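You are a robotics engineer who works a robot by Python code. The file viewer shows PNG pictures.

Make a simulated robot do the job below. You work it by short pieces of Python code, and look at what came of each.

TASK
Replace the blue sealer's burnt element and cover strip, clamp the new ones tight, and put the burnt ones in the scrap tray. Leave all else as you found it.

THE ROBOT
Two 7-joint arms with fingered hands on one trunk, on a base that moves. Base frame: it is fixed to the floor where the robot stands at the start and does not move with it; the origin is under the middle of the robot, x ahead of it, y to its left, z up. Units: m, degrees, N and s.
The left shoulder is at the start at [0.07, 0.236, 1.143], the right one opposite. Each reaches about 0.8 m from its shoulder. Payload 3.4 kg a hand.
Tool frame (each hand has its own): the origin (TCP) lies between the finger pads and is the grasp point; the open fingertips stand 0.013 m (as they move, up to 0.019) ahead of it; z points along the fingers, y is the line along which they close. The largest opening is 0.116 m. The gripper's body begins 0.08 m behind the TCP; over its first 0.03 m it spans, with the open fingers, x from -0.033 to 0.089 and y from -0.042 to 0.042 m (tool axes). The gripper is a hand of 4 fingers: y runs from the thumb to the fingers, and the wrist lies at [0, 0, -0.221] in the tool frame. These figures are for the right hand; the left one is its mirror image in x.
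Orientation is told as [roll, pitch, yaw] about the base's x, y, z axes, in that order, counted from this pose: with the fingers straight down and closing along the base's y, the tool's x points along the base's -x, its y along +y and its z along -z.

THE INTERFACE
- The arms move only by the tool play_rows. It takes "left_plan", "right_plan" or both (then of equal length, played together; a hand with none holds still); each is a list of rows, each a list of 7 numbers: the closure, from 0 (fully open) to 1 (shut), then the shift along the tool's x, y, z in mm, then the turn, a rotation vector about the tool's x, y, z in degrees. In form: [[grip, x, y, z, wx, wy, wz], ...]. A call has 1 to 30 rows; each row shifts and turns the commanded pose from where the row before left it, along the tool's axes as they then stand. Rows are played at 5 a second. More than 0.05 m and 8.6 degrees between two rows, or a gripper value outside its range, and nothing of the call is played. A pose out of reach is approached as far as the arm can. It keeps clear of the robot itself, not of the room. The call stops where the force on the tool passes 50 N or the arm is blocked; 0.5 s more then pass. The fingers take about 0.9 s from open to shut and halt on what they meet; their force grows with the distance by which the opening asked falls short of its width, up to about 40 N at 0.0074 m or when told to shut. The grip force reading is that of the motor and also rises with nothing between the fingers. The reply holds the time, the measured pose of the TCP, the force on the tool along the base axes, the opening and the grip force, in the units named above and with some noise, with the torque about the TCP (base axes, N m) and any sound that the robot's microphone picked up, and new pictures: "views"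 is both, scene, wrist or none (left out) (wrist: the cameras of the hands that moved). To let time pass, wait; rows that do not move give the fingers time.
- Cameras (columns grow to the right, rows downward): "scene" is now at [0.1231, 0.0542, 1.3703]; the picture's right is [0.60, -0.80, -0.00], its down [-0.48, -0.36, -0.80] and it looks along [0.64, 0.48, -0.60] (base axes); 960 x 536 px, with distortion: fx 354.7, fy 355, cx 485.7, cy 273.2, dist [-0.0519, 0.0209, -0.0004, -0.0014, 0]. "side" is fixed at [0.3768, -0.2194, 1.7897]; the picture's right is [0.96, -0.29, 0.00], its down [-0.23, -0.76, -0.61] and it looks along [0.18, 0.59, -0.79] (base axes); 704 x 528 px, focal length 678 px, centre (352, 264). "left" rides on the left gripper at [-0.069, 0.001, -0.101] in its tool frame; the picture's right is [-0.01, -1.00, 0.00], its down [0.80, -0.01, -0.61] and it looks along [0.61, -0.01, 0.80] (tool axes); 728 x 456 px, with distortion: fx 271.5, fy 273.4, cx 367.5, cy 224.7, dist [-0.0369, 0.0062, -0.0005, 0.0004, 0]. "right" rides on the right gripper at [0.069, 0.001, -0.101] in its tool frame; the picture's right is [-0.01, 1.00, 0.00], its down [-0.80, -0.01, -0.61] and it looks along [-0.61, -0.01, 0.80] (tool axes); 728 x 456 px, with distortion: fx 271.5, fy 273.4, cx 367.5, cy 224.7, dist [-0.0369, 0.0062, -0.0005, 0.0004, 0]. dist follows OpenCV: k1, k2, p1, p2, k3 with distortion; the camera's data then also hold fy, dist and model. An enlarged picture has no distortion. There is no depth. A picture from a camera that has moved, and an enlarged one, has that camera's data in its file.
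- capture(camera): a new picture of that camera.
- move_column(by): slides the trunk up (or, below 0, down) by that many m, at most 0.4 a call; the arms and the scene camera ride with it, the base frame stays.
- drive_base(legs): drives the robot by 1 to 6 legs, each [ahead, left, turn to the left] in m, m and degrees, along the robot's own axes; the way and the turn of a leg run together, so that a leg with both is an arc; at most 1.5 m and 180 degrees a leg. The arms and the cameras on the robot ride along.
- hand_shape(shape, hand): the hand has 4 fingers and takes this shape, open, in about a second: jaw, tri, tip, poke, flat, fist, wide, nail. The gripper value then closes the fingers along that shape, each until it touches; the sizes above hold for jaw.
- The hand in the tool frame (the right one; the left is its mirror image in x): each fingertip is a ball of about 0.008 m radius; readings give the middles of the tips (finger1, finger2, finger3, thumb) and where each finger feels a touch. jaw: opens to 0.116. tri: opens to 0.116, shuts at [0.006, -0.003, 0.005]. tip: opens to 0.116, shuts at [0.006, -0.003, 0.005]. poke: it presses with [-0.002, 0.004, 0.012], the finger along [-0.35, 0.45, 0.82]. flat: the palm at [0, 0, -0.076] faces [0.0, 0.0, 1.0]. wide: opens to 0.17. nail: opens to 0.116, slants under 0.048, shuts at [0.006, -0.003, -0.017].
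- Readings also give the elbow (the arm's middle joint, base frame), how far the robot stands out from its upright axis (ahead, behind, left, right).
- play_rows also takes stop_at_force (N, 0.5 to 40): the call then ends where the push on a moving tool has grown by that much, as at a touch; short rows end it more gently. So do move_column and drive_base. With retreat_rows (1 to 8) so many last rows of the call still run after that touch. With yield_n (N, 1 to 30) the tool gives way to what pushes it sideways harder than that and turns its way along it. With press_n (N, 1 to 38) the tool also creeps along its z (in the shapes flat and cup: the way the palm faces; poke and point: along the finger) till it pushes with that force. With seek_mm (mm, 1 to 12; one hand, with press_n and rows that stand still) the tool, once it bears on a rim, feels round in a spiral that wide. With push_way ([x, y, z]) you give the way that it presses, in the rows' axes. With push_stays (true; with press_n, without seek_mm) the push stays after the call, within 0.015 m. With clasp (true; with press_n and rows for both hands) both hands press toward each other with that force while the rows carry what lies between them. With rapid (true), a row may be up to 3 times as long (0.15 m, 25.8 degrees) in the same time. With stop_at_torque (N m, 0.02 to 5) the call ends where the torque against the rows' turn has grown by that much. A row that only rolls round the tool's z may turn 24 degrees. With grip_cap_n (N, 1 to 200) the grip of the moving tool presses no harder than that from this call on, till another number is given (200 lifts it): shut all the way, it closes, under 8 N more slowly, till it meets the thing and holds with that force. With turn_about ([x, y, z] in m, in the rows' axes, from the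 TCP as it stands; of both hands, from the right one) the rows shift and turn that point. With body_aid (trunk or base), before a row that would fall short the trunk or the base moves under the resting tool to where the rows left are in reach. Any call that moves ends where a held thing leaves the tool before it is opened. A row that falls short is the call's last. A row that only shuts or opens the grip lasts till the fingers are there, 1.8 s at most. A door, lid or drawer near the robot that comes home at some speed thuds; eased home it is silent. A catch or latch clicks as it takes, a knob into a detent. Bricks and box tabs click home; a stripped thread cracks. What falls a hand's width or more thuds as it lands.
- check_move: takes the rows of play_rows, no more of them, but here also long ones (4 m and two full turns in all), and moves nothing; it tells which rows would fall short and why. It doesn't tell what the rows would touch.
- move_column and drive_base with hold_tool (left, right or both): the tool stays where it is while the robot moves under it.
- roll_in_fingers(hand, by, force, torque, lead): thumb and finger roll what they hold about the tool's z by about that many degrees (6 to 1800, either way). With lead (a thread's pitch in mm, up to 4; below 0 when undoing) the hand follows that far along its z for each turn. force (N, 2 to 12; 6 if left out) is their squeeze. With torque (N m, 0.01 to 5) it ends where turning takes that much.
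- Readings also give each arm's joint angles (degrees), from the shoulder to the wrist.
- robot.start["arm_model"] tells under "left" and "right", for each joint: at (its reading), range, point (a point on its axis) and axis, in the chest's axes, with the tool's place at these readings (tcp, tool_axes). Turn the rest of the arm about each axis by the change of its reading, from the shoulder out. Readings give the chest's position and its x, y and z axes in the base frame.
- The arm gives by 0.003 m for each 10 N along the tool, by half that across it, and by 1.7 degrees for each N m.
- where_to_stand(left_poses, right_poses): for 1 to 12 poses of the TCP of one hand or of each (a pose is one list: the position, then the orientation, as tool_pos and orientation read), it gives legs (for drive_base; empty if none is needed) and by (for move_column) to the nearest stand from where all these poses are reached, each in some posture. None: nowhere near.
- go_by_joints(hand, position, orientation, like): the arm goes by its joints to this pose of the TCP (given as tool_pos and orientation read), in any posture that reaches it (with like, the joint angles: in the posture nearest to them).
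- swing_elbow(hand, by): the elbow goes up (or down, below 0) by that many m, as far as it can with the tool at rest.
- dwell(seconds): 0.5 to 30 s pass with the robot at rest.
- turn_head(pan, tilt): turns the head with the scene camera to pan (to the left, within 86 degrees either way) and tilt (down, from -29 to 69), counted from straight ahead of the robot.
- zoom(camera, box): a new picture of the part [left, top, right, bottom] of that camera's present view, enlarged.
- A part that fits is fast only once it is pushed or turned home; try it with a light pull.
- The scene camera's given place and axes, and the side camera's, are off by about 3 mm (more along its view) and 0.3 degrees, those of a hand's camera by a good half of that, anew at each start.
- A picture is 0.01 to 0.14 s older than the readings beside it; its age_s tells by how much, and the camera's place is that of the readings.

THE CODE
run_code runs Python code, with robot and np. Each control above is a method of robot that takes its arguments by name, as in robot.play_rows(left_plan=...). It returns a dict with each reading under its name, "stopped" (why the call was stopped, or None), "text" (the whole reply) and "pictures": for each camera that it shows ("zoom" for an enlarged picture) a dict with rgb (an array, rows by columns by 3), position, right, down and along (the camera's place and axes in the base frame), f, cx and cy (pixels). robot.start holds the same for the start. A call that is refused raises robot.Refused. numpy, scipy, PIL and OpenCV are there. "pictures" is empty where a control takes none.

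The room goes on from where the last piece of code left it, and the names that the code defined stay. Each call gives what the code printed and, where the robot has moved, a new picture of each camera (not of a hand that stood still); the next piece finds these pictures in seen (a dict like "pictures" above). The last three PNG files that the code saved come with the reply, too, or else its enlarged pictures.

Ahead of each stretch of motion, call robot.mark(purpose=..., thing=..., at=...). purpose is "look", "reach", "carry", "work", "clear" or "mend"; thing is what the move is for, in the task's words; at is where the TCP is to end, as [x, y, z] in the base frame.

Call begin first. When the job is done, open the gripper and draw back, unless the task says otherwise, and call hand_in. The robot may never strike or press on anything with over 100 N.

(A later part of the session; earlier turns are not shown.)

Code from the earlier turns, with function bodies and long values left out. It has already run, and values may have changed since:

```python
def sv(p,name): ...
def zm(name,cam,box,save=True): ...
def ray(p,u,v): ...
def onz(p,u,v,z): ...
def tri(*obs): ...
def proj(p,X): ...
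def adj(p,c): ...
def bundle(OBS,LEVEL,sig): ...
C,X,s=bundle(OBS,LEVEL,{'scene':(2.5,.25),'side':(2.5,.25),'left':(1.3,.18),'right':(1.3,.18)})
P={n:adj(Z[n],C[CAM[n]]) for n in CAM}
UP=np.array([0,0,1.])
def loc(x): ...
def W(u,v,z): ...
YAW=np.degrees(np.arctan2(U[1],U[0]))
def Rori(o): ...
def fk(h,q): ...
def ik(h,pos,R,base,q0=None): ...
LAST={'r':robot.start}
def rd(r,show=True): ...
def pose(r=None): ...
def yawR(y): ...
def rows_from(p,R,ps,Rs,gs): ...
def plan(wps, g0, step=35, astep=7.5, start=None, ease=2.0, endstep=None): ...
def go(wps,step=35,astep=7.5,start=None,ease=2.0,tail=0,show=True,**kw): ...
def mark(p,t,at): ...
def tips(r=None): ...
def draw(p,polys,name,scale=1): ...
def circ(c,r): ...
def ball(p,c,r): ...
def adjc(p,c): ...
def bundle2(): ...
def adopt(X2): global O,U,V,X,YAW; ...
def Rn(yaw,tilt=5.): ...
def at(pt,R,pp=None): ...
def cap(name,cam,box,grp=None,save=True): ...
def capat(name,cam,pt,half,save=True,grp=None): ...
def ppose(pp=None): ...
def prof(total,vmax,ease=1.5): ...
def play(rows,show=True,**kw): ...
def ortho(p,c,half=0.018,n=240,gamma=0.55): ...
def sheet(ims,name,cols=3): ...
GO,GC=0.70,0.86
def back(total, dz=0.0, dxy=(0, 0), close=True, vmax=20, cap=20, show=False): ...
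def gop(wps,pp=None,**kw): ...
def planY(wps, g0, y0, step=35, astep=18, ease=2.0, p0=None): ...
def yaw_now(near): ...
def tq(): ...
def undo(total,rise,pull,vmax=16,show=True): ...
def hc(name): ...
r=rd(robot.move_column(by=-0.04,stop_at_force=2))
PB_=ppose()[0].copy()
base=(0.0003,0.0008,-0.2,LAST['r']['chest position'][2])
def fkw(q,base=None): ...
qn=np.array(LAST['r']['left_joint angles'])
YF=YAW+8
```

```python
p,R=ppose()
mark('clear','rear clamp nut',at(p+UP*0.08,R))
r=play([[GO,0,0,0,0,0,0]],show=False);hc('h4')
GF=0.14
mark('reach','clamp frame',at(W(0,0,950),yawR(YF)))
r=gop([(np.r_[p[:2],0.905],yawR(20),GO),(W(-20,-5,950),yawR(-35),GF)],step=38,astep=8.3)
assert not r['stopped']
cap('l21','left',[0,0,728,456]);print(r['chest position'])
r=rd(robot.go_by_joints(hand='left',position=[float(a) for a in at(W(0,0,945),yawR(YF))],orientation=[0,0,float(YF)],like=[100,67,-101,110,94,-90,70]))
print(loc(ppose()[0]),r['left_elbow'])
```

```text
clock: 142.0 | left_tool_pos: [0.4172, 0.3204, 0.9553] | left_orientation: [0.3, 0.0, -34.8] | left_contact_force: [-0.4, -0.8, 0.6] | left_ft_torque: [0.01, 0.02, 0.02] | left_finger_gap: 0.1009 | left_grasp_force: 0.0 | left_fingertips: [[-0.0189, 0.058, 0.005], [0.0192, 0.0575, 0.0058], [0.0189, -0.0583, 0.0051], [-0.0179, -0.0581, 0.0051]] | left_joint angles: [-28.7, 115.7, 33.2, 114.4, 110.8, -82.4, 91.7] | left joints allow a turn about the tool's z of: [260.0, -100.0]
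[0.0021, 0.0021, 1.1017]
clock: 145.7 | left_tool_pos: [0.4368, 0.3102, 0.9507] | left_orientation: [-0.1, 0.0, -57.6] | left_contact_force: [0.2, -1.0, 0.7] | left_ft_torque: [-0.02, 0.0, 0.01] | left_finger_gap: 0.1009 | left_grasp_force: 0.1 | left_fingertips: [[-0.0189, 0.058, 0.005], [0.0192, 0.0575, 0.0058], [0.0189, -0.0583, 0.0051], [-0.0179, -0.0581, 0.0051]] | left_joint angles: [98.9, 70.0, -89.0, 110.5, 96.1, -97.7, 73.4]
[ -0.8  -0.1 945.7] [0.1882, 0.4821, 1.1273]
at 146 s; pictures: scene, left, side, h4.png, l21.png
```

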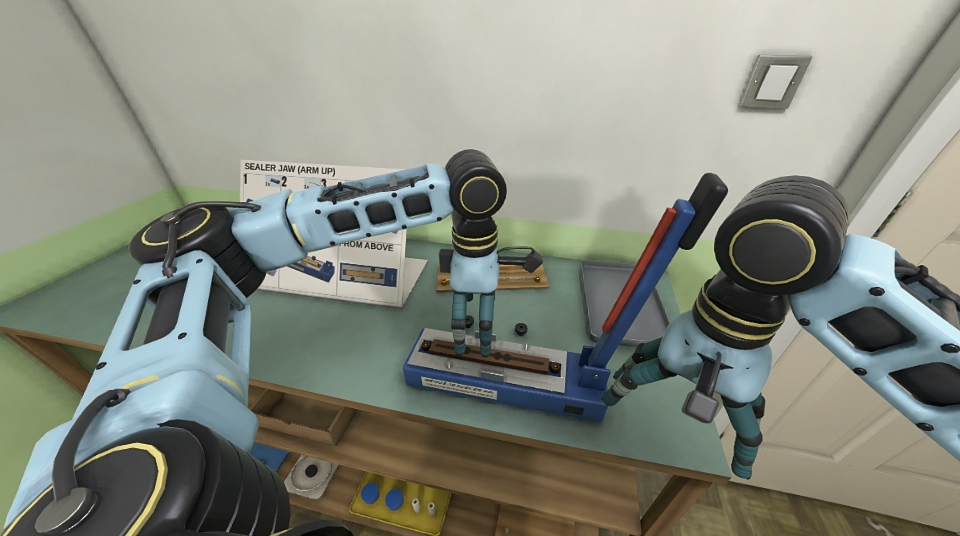

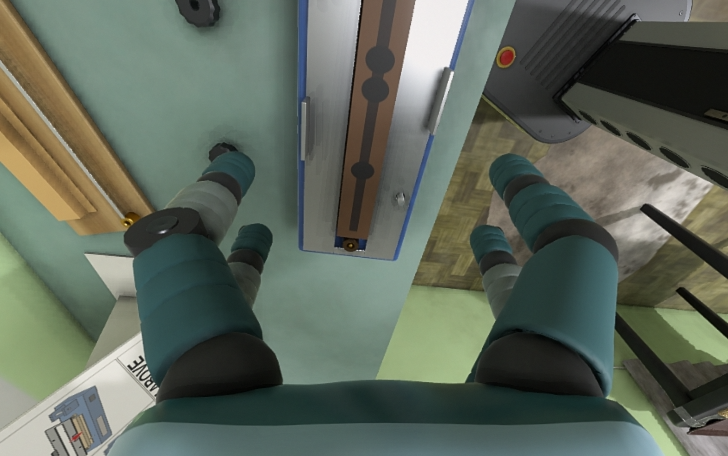

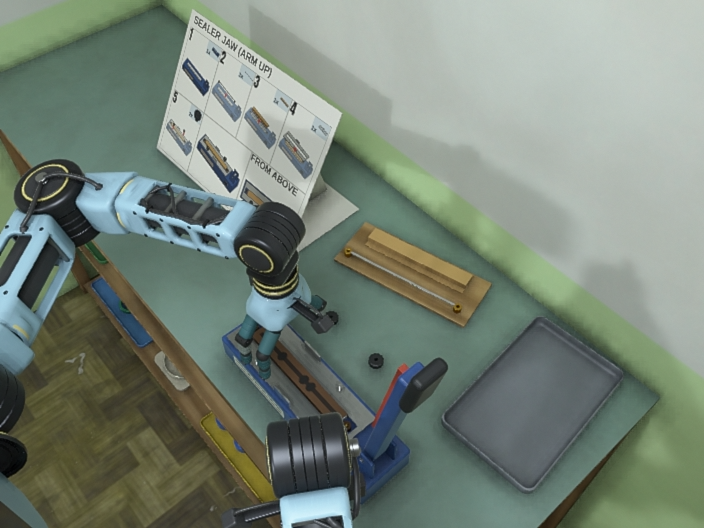

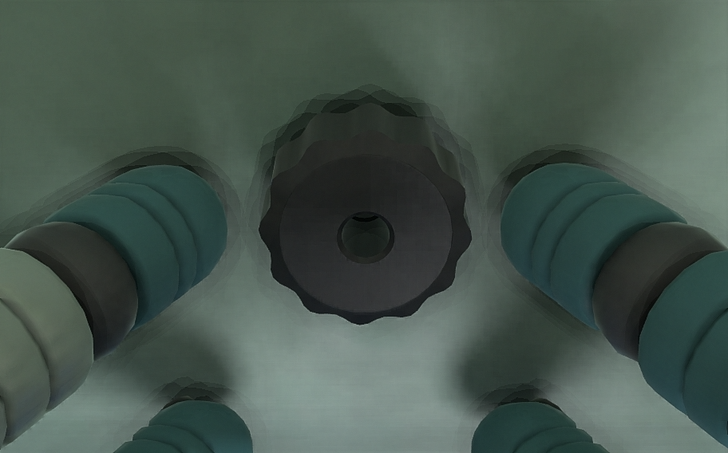

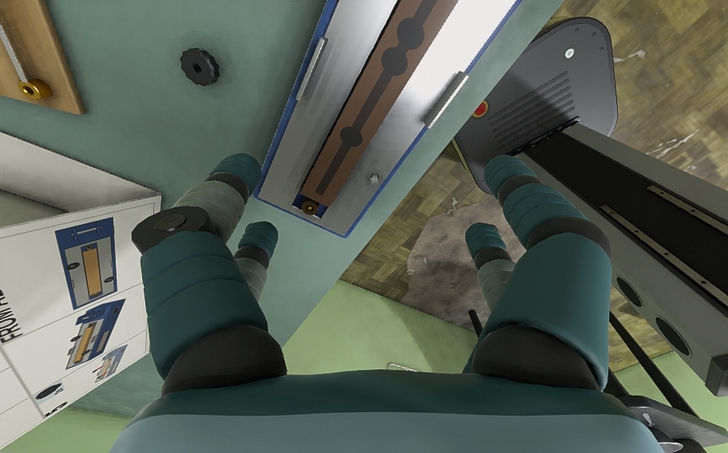

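```python
p=cap('l22','left',[230,30,530,218],save=False);q=cap('s22','scene',[410,315,580,410],save=False);d=cap('d22','side',[220,300,380,420],save=False)
mk=[([X[k]],'red') for k in('tFL','tFR','tNL','tNR','sp1','sp2','sp3','cNL','cFL','fNL','fNR','eyeL')]+[([W(s*60.2,s*34,872)],'cyan') for s in(1,-1)]+[([W(s*60.2,s*34,859.8)],'yellow') for s in(1,-1)]
for pp_,n in((p,'a.png'),(q,'b.png'),(d,'c.png')): draw(pp_,mk,n)
```

```text
at 146 s; pictures: a.png, b.png, c.png
```

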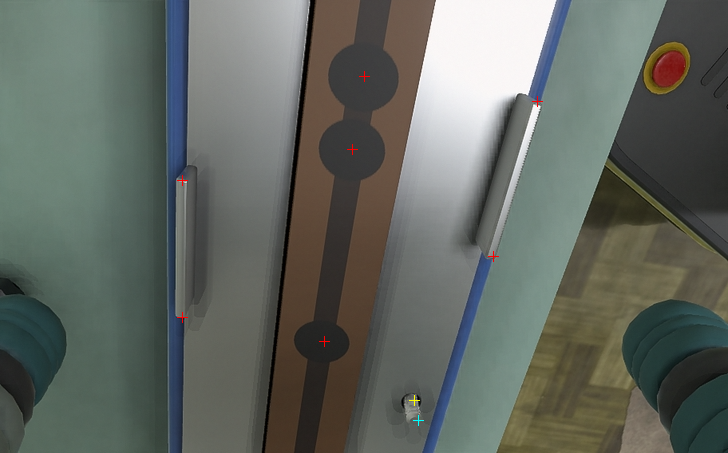

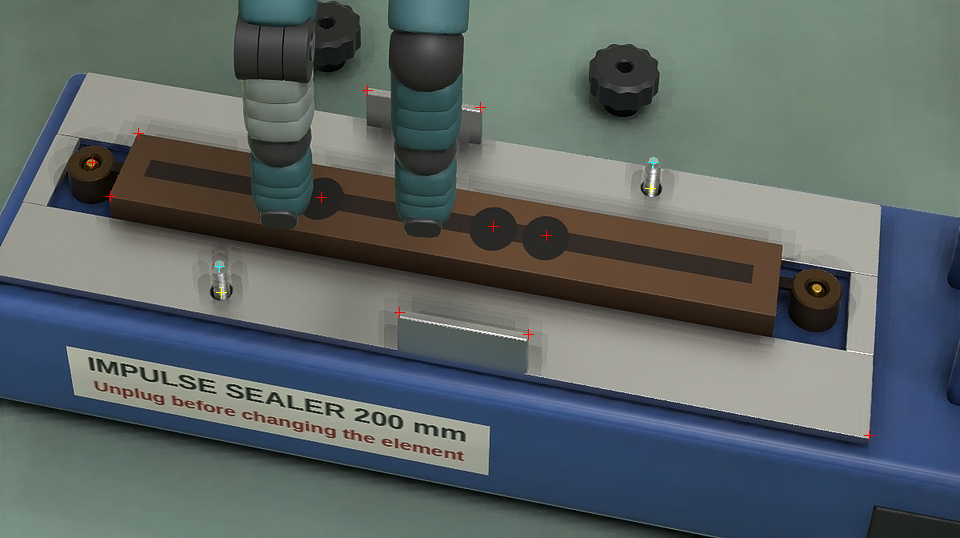

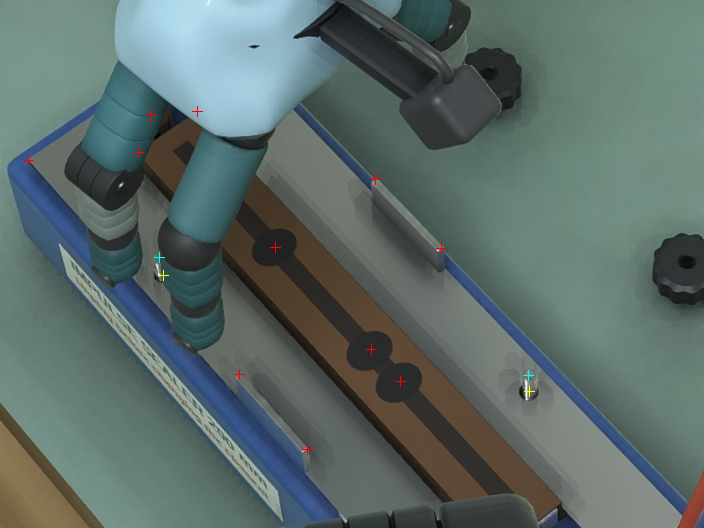

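```python
R=yawR(YF);pf=W(0,0,870.3)
mark('reach','clamp frame',at(pf,R))
r=gop([(pf,R,0.2)],step=25,ease=2.5)
print([loc(t) for t in tips()])
p=cap('l23','left',[200,60,560,285],save=False);draw(p,mk,'a.png')
q=cap('s23','scene',[430,325,550,392],save=False);draw(q,[(ball(q,t,.008),'red') for t in tips()],'b.png')
```

```text
clock: 147.6 | left_tool_pos: [0.439, 0.3086, 0.8761] | left_orientation: [-0.1, 0.0, -57.6] | left_contact_force: [-0.2, 0.7, -0.1] | left_ft_torque: [-0.01, -0.03, -0.01] | left_finger_gap: 0.0929 | left_grasp_force: 0.0 | left_fingertips: [[-0.0188, 0.0547, 0.0036], [0.0187, 0.0538, 0.005], [0.0191, -0.0539, 0.0047], [-0.0179, -0.0543, 0.0055]] | left_joint angles: [90.4, 70.6, -92.5, 111.6, 89.3, -87.9, 73.4] | left joints allow a turn about the tool's z of: [240.0, -90.0]
[array([ -6.2,  55.4, 872.4]), array([-43.2,  49.3, 871. ]), array([-28.6, -57.4, 871.5]), array([  8.1, -52.6, 870.7])]
at 148 s; pictures: scene, left, side, a.png, b.png
```

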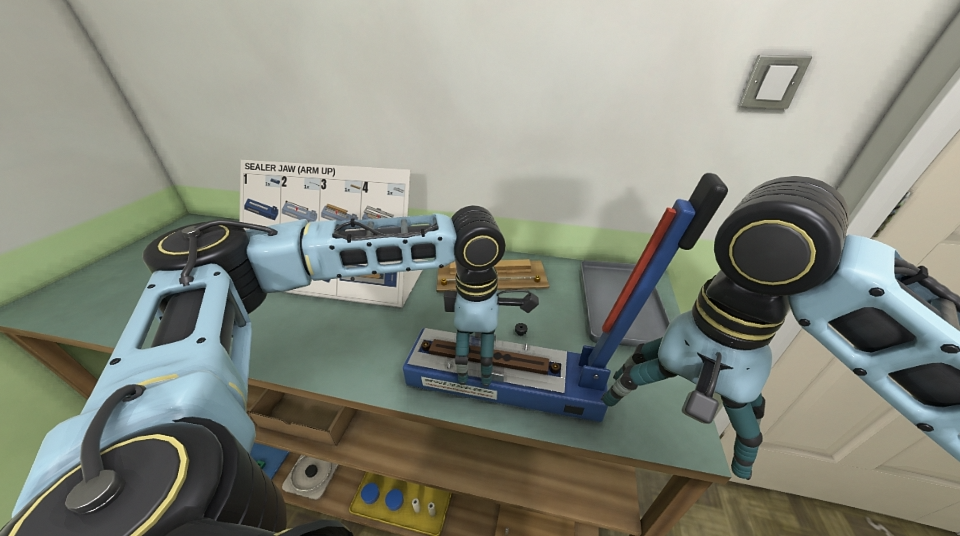

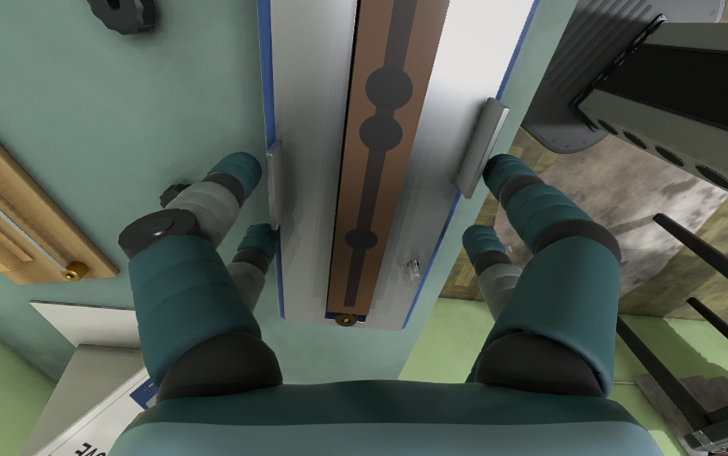

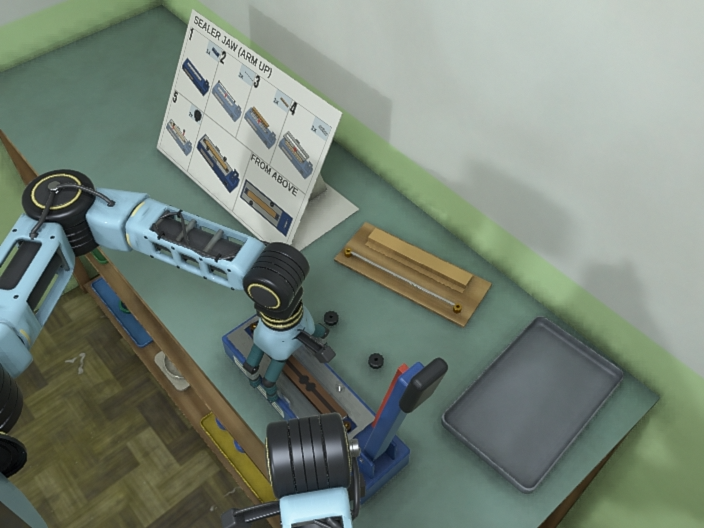

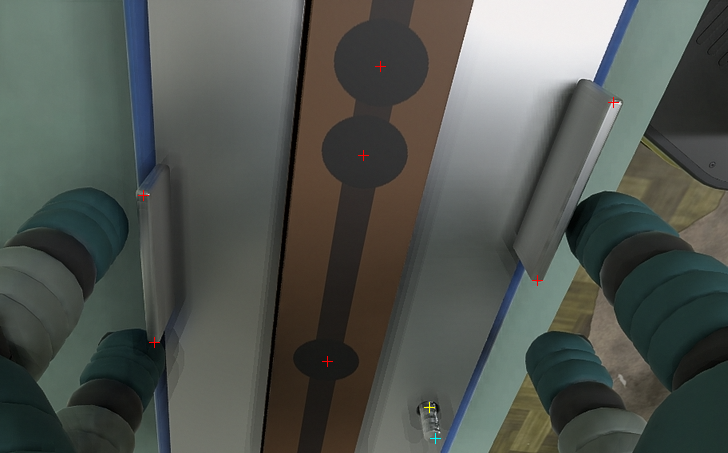

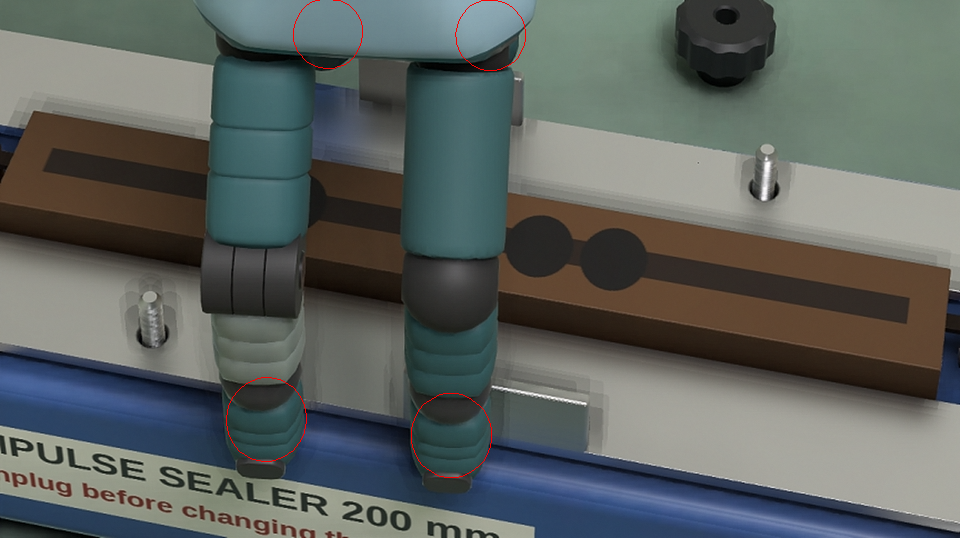

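```python
r=play([[0.26,0.7,-0.8,0.8,0,0,0],[0.42,0,0,0,0,0,0],[0.42,0,0,0,0,0,0]],grip_cap_n=13)
p=cap('l24','left',[200,60,560,285]);print([loc(t) for t in tips()])
```

```text
clock: 148.8 | left_tool_pos: [0.4391, 0.3096, 0.874] | left_orientation: [0.1, 0.0, -57.7] | left_contact_force: [2.3, 2.2, 0.7] | left_mean force: [2.38, 1.26, 0.45] | left_ft_torque: [0.06, -0.02, -0.1] | left_finger_gap: 0.0785 | left_grasp_force: 12.4 | left_fingertips: [[-0.0186, 0.0479, 0.0046], [0.0195, 0.0444, 0.0056], [0.0194, -0.0358, 0.0068], [-0.0181, -0.0489, 0.0056]] | left_touch: [[-0.0178, 0.0425, 0.0051], [0.0238, 0.0483, 0.0141], [0.0143, -0.0392, 0.014], [-0.0192, -0.044, 0.0055]] | left_joint angles: [90.3, 71.0, -92.6, 112.0, 88.9, -87.8, 73.4] | left joints allow a turn about the tool's z of: [240.0, -90.0]
[array([ -6.2,  49.2, 869.5]), array([-43.5,  40.5, 868.5]), array([-32.4, -39. , 867.1]), array([  6.6, -46.8, 868.3])]
at 149 s; pictures: scene, left, side, l24.png
```

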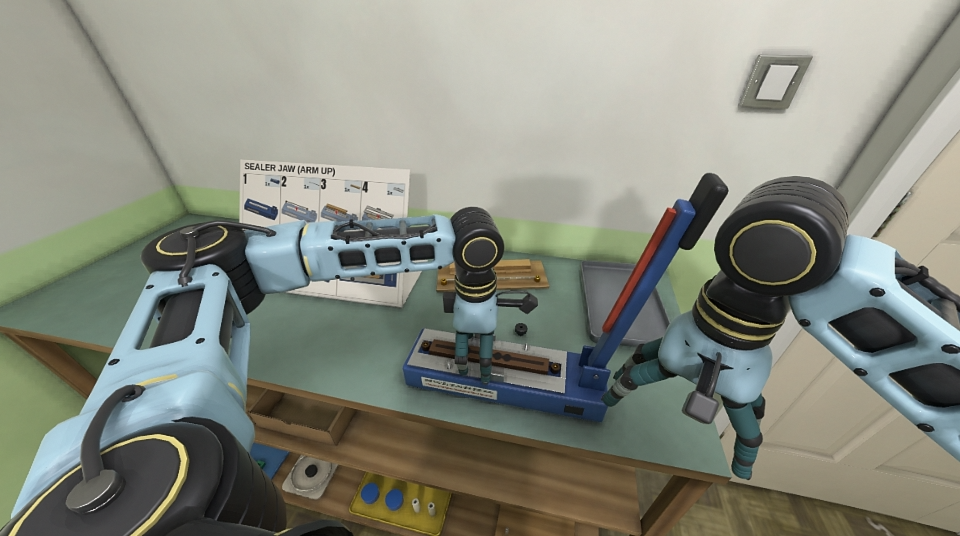

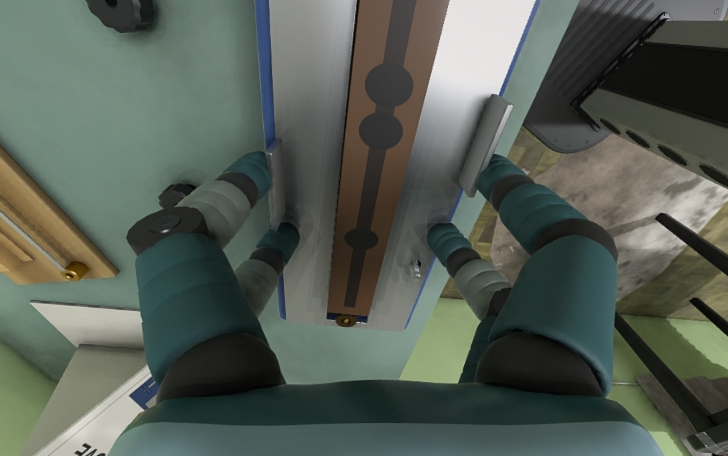

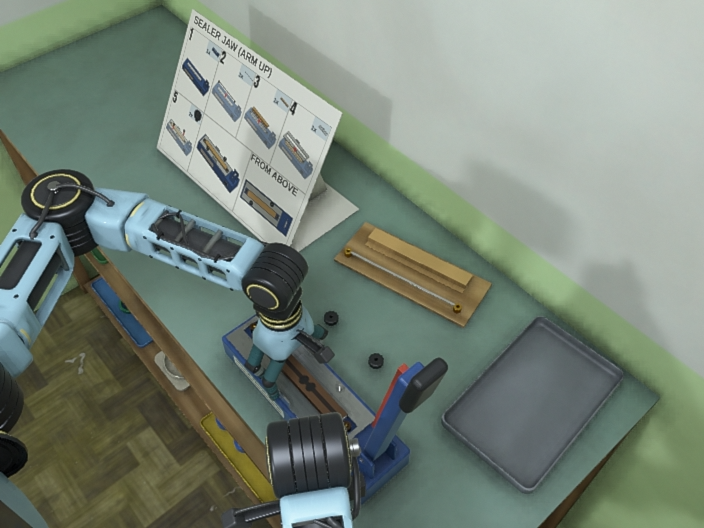

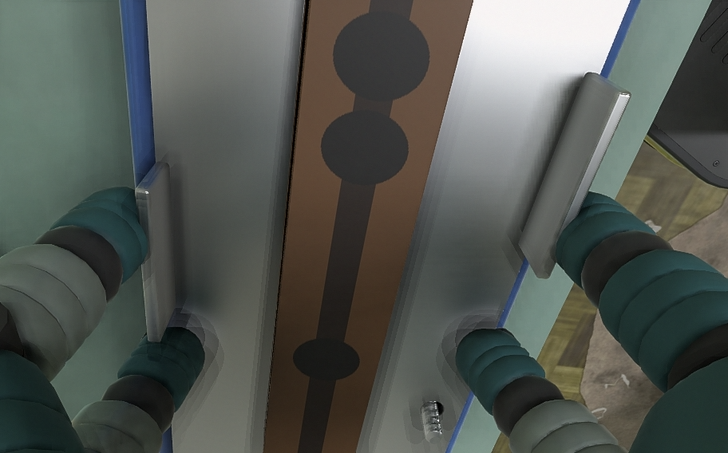

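```python
PF=W(-305,0,800+12.5)
mark('carry','clamp frame',at(PF,yawR(YF)))
r=play([[0.42,0,0,-x,0,0,0] for x in(2,3,4,5,5,5)],stop_at_force=9)
cap('l25','left',[200,60,560,285]);cap('s25','scene',[400,305,590,411]);cap('d25','side',[210,290,400,432]);
```

```text
clock: 150.5 | left_tool_pos: [0.4351, 0.3096, 0.8988] | left_orientation: [-0.2, 0.0, -57.5] | left_contact_force: [-1.0, 0.4, -3.4] | left_ft_torque: [0.02, -0.01, 0.0] | left_finger_gap: 0.0709 | left_grasp_force: 13.3 | left_fingertips: [[-0.0198, 0.0489, 0.0049], [0.0182, 0.0289, 0.0046], [0.0189, -0.0352, 0.0055], [-0.0181, -0.0483, 0.0056]] | left_touch: [[-0.0182, 0.0437, 0.0046], [0.017, 0.032, 0.0134], [0.0142, -0.038, 0.0142], [-0.019, -0.0428, 0.0048]] | left_joint angles: [92.1, 71.1, -90.6, 112.3, 91.1, -91.1, 73.7] | left joints allow a turn about the tool's z of: [240.0, -90.0]
at 151 s; pictures: scene, left, side, l25.png, s25.png, d25.png
```

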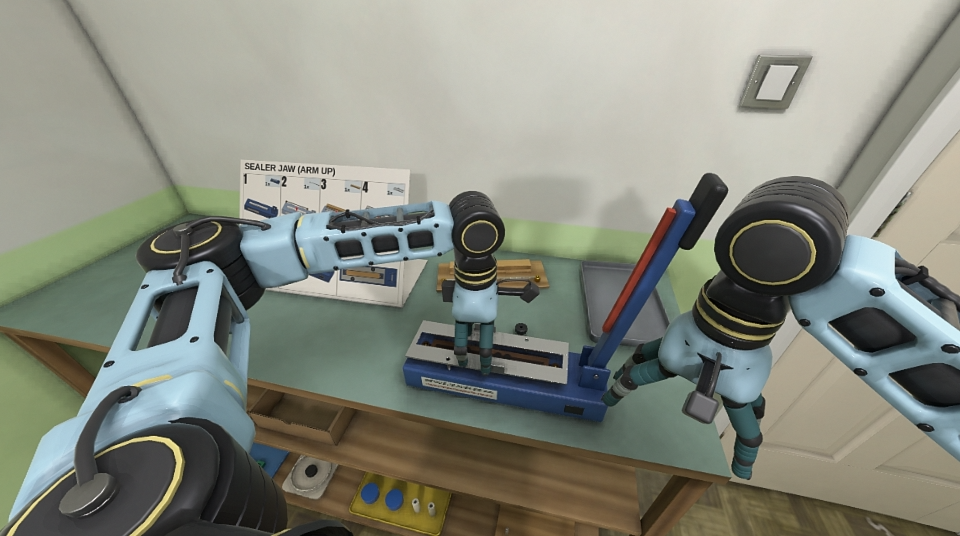

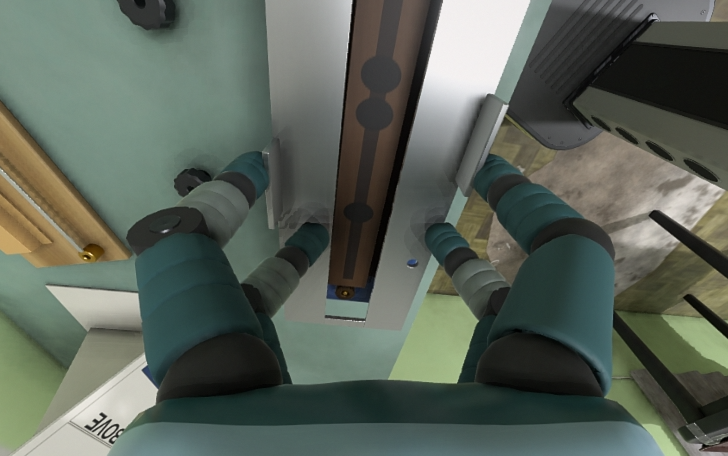

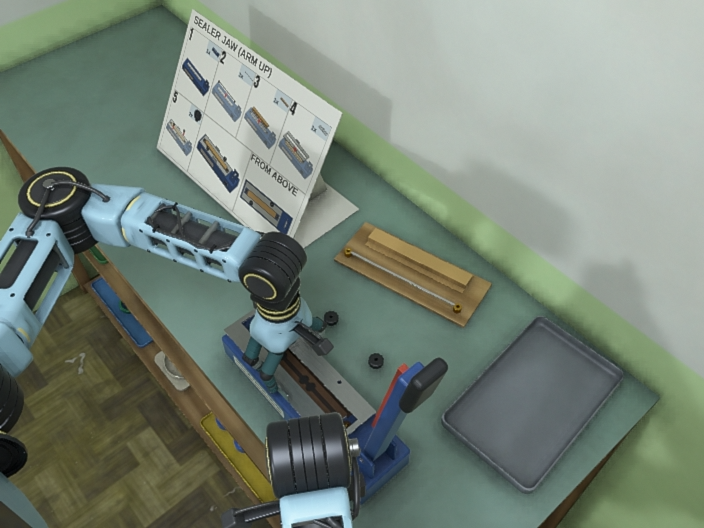

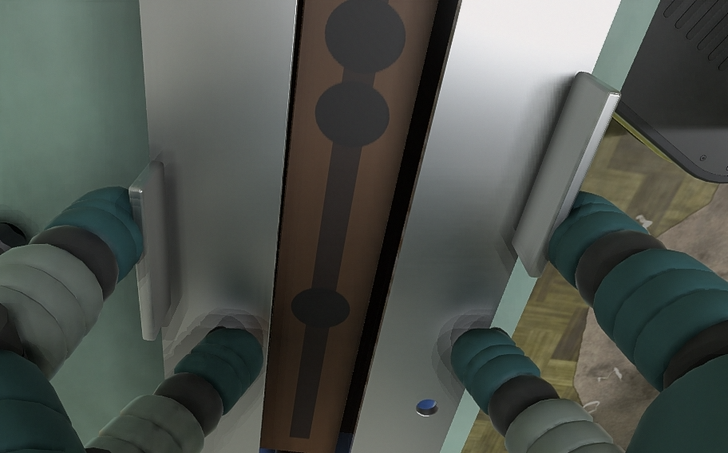

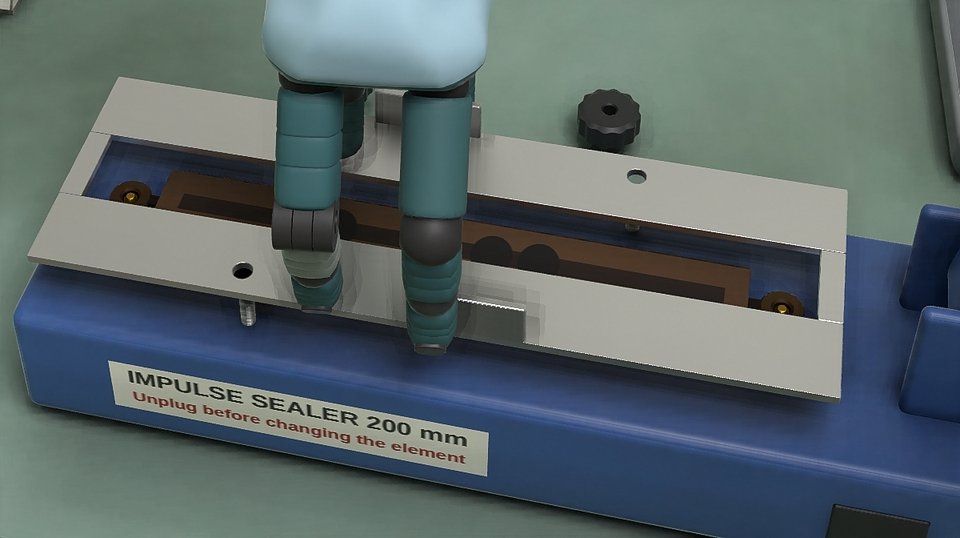

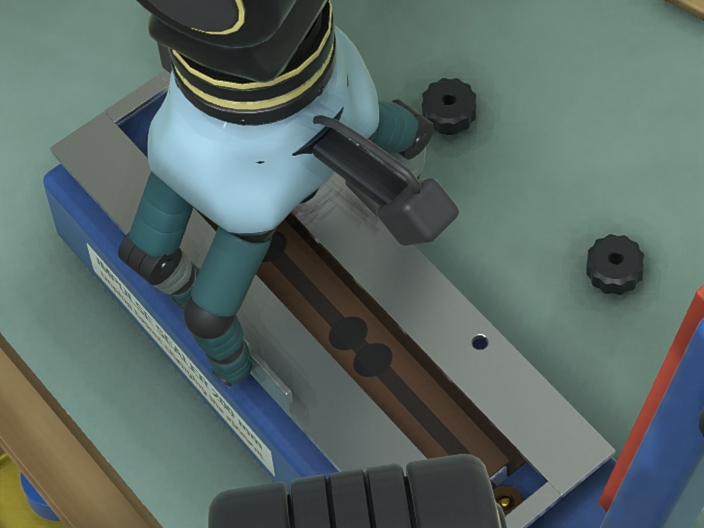

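```python
p,R=ppose();R=yawR(YF)
r=gop([(p+UP*0.02,R,0.42),(np.r_[PF[:2],0.914],R,0.42),(np.r_[PF[:2],0.818],R,0.42)],step=32,ease=3)
assert not r['stopped']
r=play([[0.42,0,0,2.5,0,0,0]]*5,stop_at_force=3)
print(loc(ppose()[0]));cap('l26','left',[0,0,728,456],save=False);
cap('s26','scene',[400,305,590,411]);cap('d26','side',[210,290,400,432]);
```

```text
clock: 154.2 | left_tool_pos: [0.3123, 0.5892, 0.8211] | left_orientation: [0.1, 0.0, -57.6] | left_contact_force: [0.5, 0.7, -3.8] | left_ft_torque: [0.05, 0.03, 0.0] | left_finger_gap: 0.0701 | left_grasp_force: 13.8 | left_fingertips: [[-0.0198, 0.0489, 0.0049], [0.0185, 0.028, 0.0044], [0.0189, -0.0352, 0.0055], [-0.0181, -0.0483, 0.0056]] | left_touch: [[-0.0178, 0.0439, 0.0052], -, [0.014, -0.0377, 0.0137], [-0.0194, -0.0432, 0.0042]] | left_joint angles: [84.1, 106.2, -94.5, 96.5, 90.3, -79.6, 22.6] | left joints allow a turn about the tool's z of: [190.0, -150.0]
STOPPED stopped in row 4 (left hand): the force on the tool changed by as much as was asked; the commanded pose now lies on the row's line, as far along as the tool got
clock: 155.6 | left_tool_pos: [0.3137, 0.5883, 0.8172] | left_orientation: [0.2, 0.0, -57.7] | left_contact_force: [0.4, -0.5, -2.4] | left_ft_torque: [0.07, -0.02, -0.01] | left_finger_gap: 0.0701 | left_grasp_force: 13.2 | left_fingertips: [[-0.0198, 0.0489, 0.0049], [0.0185, 0.028, 0.0044], [0.0189, -0.0352, 0.0055], [-0.0181, -0.0483, 0.0056]] | left_touch: [[-0.0179, 0.0448, 0.0055], [0.0189, 0.0311, 0.0143], [0.0137, -0.0373, 0.0142], [-0.0189, -0.0433, 0.0051]] | left_joint angles: [83.7, 106.1, -94.8, 96.5, 90.3, -78.6, 22.7] | left joints allow a turn about the tool's z of: [190.0, -150.0] | stopped in row 4 (left hand): the force on the tool changed by as much as was asked;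 the commanded pose now lies on the row's line, as far along as the tool got
[-304.9    2.8  812.2]
at 156 s; pictures: scene, left, side, s26.png, d26.png
```

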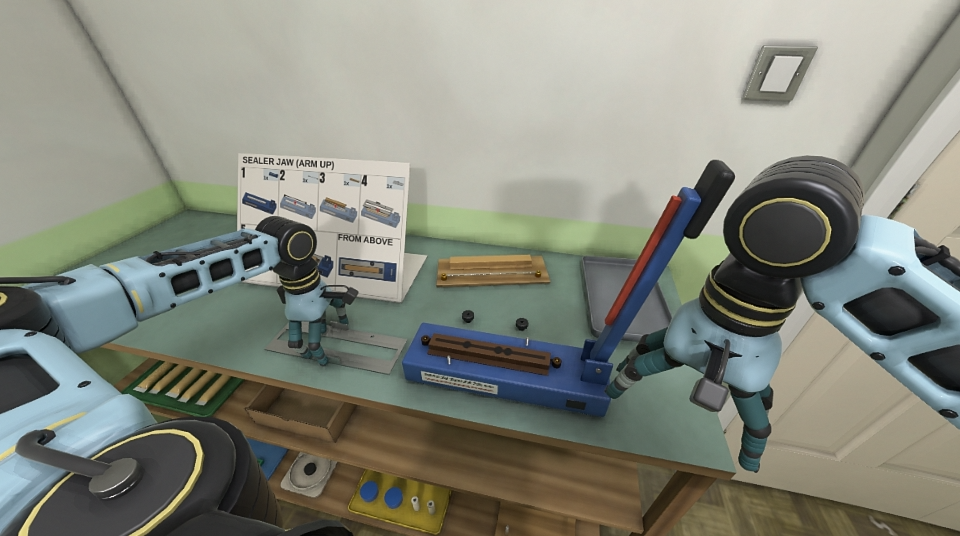

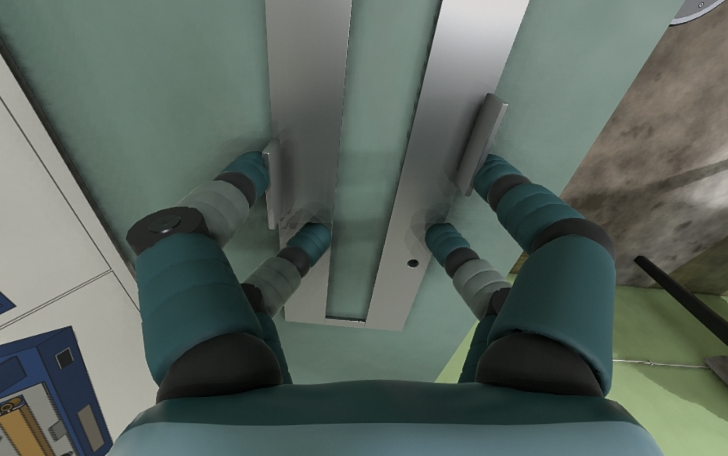

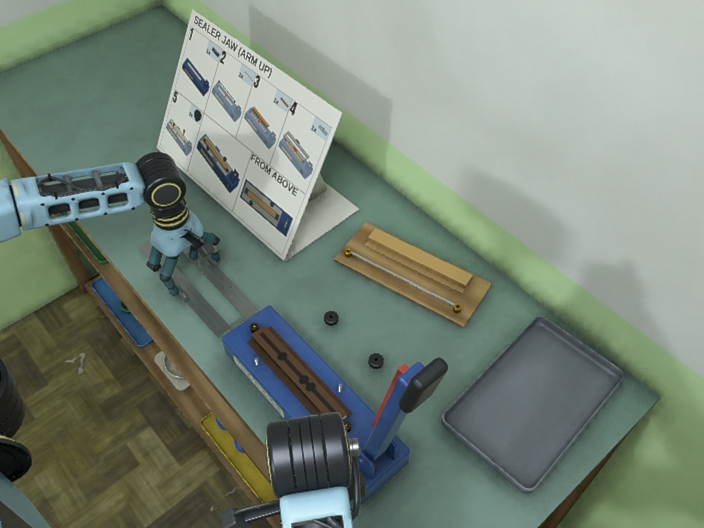

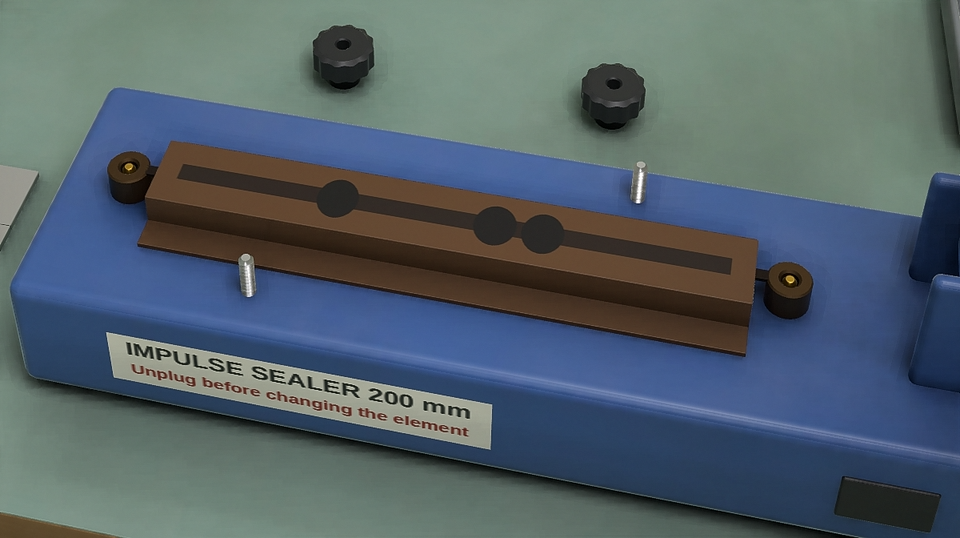

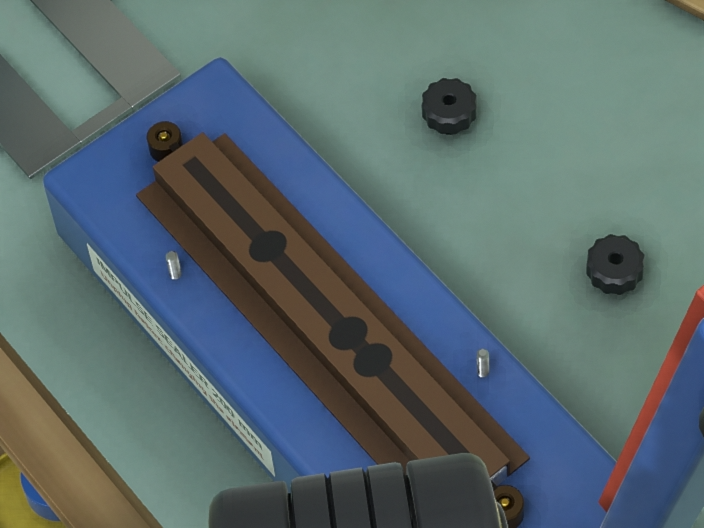

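```python
q=P['s26'];d=P['d26']
print('flange',loc(tri((q,137,245),(d,136,195))[0]),'studA',loc(tri((q,246,258),(d,172,256))[0]),'studB',loc(tri((q,641,165),(d,483,353))[0]),'studA foot',loc(tri((q,249,292),(d,175,276))[0]),'studB foot',loc(tri((q,638,199),(d,483,373))[0]))
print('eyes',loc(tri((q,129,164),(d,163.5,134))[0]),loc(onz(q,790,276,0.8671)),'nuts',loc(tri((q,343,44),(d,449,100))[0]),loc(tri((q,614,84),(d,615,258))[0]))
PF_=ppose()[0].copy();p=PF_
mark('clear','clamp frame',at(p+UP*0.05,yawR(YF)))
r=play([[0.2,0,0,0,0,0,0]],show=False);cap('l27','left',[0,0,728,456],save=False)
TC=np.array([0,0,0.005]);pc=W(0,0,866.5)
mark('reach','burnt cover strip',at(pc,yawR(YAW),TC))
r=go([(at(np.r_[p[:2],0.905],yawR(YF)),yawR(YF),0.25),(at(pc+UP*0.045,yawR(YAW),TC),yawR(YAW),0.62),(at(pc+UP*0.001,yawR(YAW),TC),yawR(YAW),0.62)],step=40,ease=2.5)
print([loc(t) for t in tips()])
p=cap('l28','left',[200,90,560,315],save=False);draw(p,mk,'a.png')
cap('s28','scene',[430,315,550,382]);
```

```text
flange [-102.8  -23.7  856.4] studA [-59.9 -33.9 872. ] studB [ 60.2  34.4 872.2] studA foot [-59.8 -34.5 856. ] studB foot [ 60.4  34.  855.6]
eyes [-113.     0.1  868.6] [113.2   1.  867.1] nuts [-70.7 125.  819.8] [ 41.6 126.2 819.5]
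clock: 160.2 | left_tool_pos: [0.4468, 0.293, 0.873] | left_orientation: [-0.1, 0.0, -65.7] | left_contact_force: [-0.8, 0.0, 0.0] | left_ft_torque: [-0.01, -0.02, -0.02] | left_finger_gap: 0.0436 | left_grasp_force: 0.1 | left_fingertips: [[-0.0191, 0.0297, 0.0051], [0.0189, 0.0301, 0.0051], [0.0189, -0.0295, 0.0052], [-0.0179, -0.0304, 0.0042]] | left_joint angles: [78.9, 66.9, -79.7, 110.1, 85.8, -91.4, 67.0] | left joints allow a turn about the tool's z of: [240.0, -100.0]
[array([ 19.4,  29. , 867.8]), array([-18.6,  29.4, 867.8]), array([-18.7, -30.2, 867.9]), array([ 18.1, -31.1, 868.9])]
at 160 s; pictures: scene, left, side, a.png, s28.png
```

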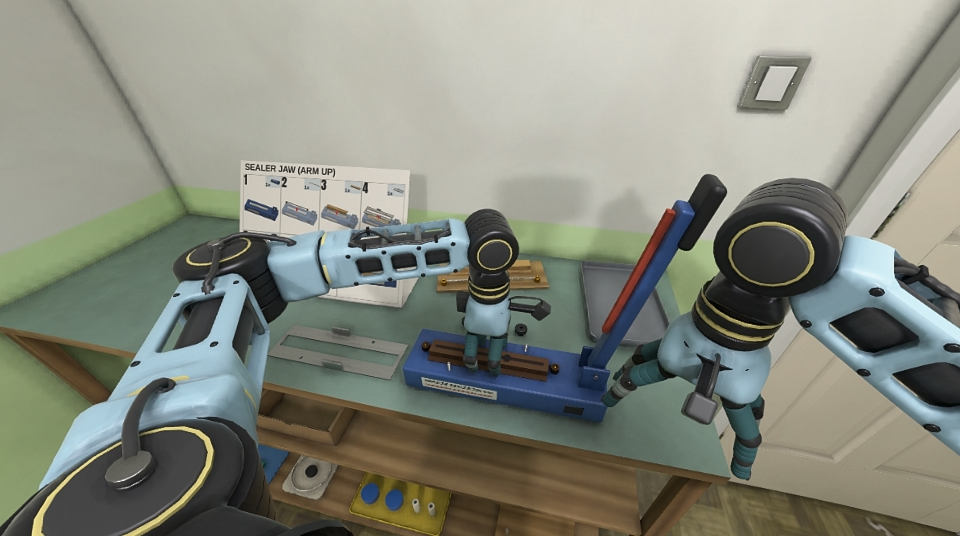

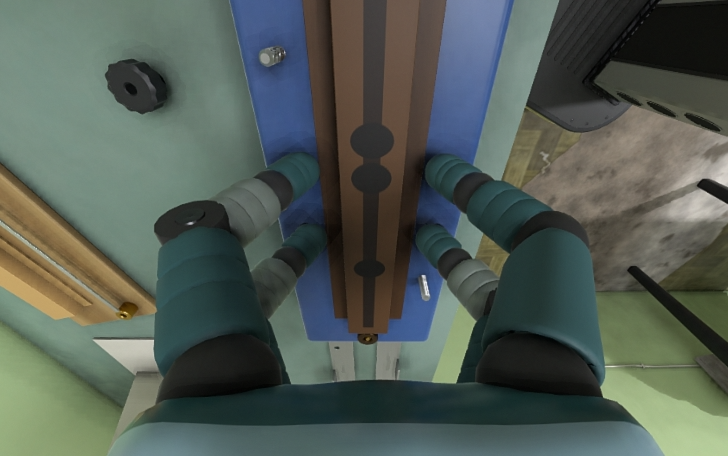

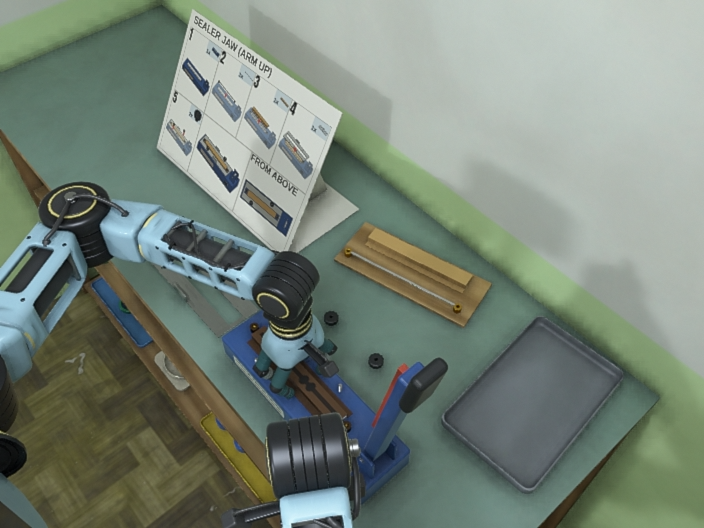

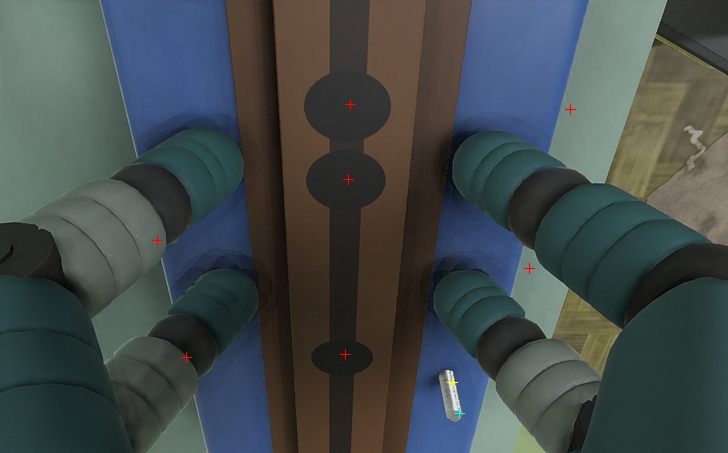

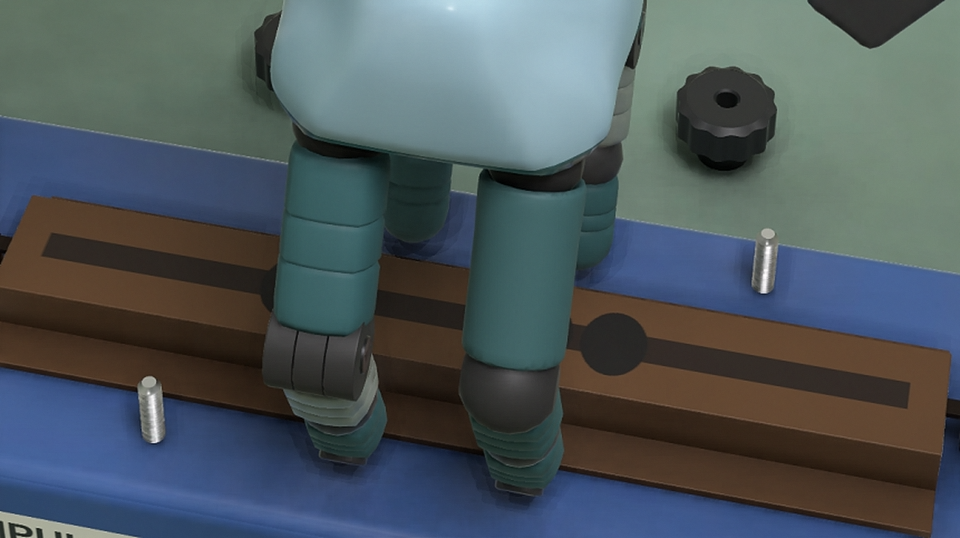

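```python
r=play([[0.68,0,0.3,1.7,0,0,0],[0.88,0,0,0,0,0,0],[0.88,0,0,0,0,0,0]],grip_cap_n=14)
cap('l29','left',[200,90,560,315])
print(loc(pose()[0]))
assert r['left_grasp_force']>4
TRC=W(285,272,815)
mark('carry','burnt cover strip',TRC)
r=play([[0.88,0,0,-x,0,0,0] for x in(2,5,9,12,12,8,3)])
cap('l30','left',[200,90,560,315]);cap('s30','scene',[400,295,590,401]);
```

```text
clock: 161.3 | left_tool_pos: [0.4482, 0.2932, 0.8713] | left_orientation: [-0.1, -0.1, -65.7] | left_contact_force: [-0.6, 0.7, 0.0] | left_mean force: [-0.03, 0.16, -0.3] | left_ft_torque: [-0.02, -0.03, 0.01] | left_finger_gap: 0.0247 | left_grasp_force: 14.3 | left_fingertips: [[-0.0189, 0.019, 0.0034], [0.0187, 0.0193, 0.0039], [0.0189, -0.0191, 0.004], [-0.0173, -0.0182, 0.004]] | left_touch: [[-0.0189, 0.0142, 0.0043], [0.019, 0.014, 0.0039], [0.0185, -0.0137, 0.0035], [-0.018, -0.0144, 0.0038]] | left_joint angles: [78.7, 66.6, -79.8, 109.6, 85.6, -91.2, 66.8] | left joints allow a turn about the tool's z of: [240.0, -100.0]
[  0.6   0.7 871.3]
clock: 163.2 | left_tool_pos: [0.4495, 0.2925, 0.9235] | left_orientation: [-0.1, -0.1, -65.7] | left_contact_force: [0.3, 0.1, -0.3] | left_ft_torque: [0.0, -0.04, -0.02] | left_finger_gap: 0.0247 | left_grasp_force: 13.6 | left_fingertips: [[-0.0189, 0.019, 0.0034], [0.0187, 0.0193, 0.0039], [0.0189, -0.0191, 0.004], [-0.0173, -0.0182, 0.004]] | left_touch: [[-0.0192, 0.0147, 0.0039], [0.0198, 0.0149, 0.0041], [0.0179, -0.014, 0.0038], [-0.0178, -0.0138, 0.004]] | left_joint angles: [83.1, 66.0, -75.7, 109.1, 89.8, -98.3, 67.0] | left joints allow a turn about the tool's z of: [240.0, -100.0]
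at 163 s; pictures: scene, left, side, l29.png, l30.png, s30.png
```

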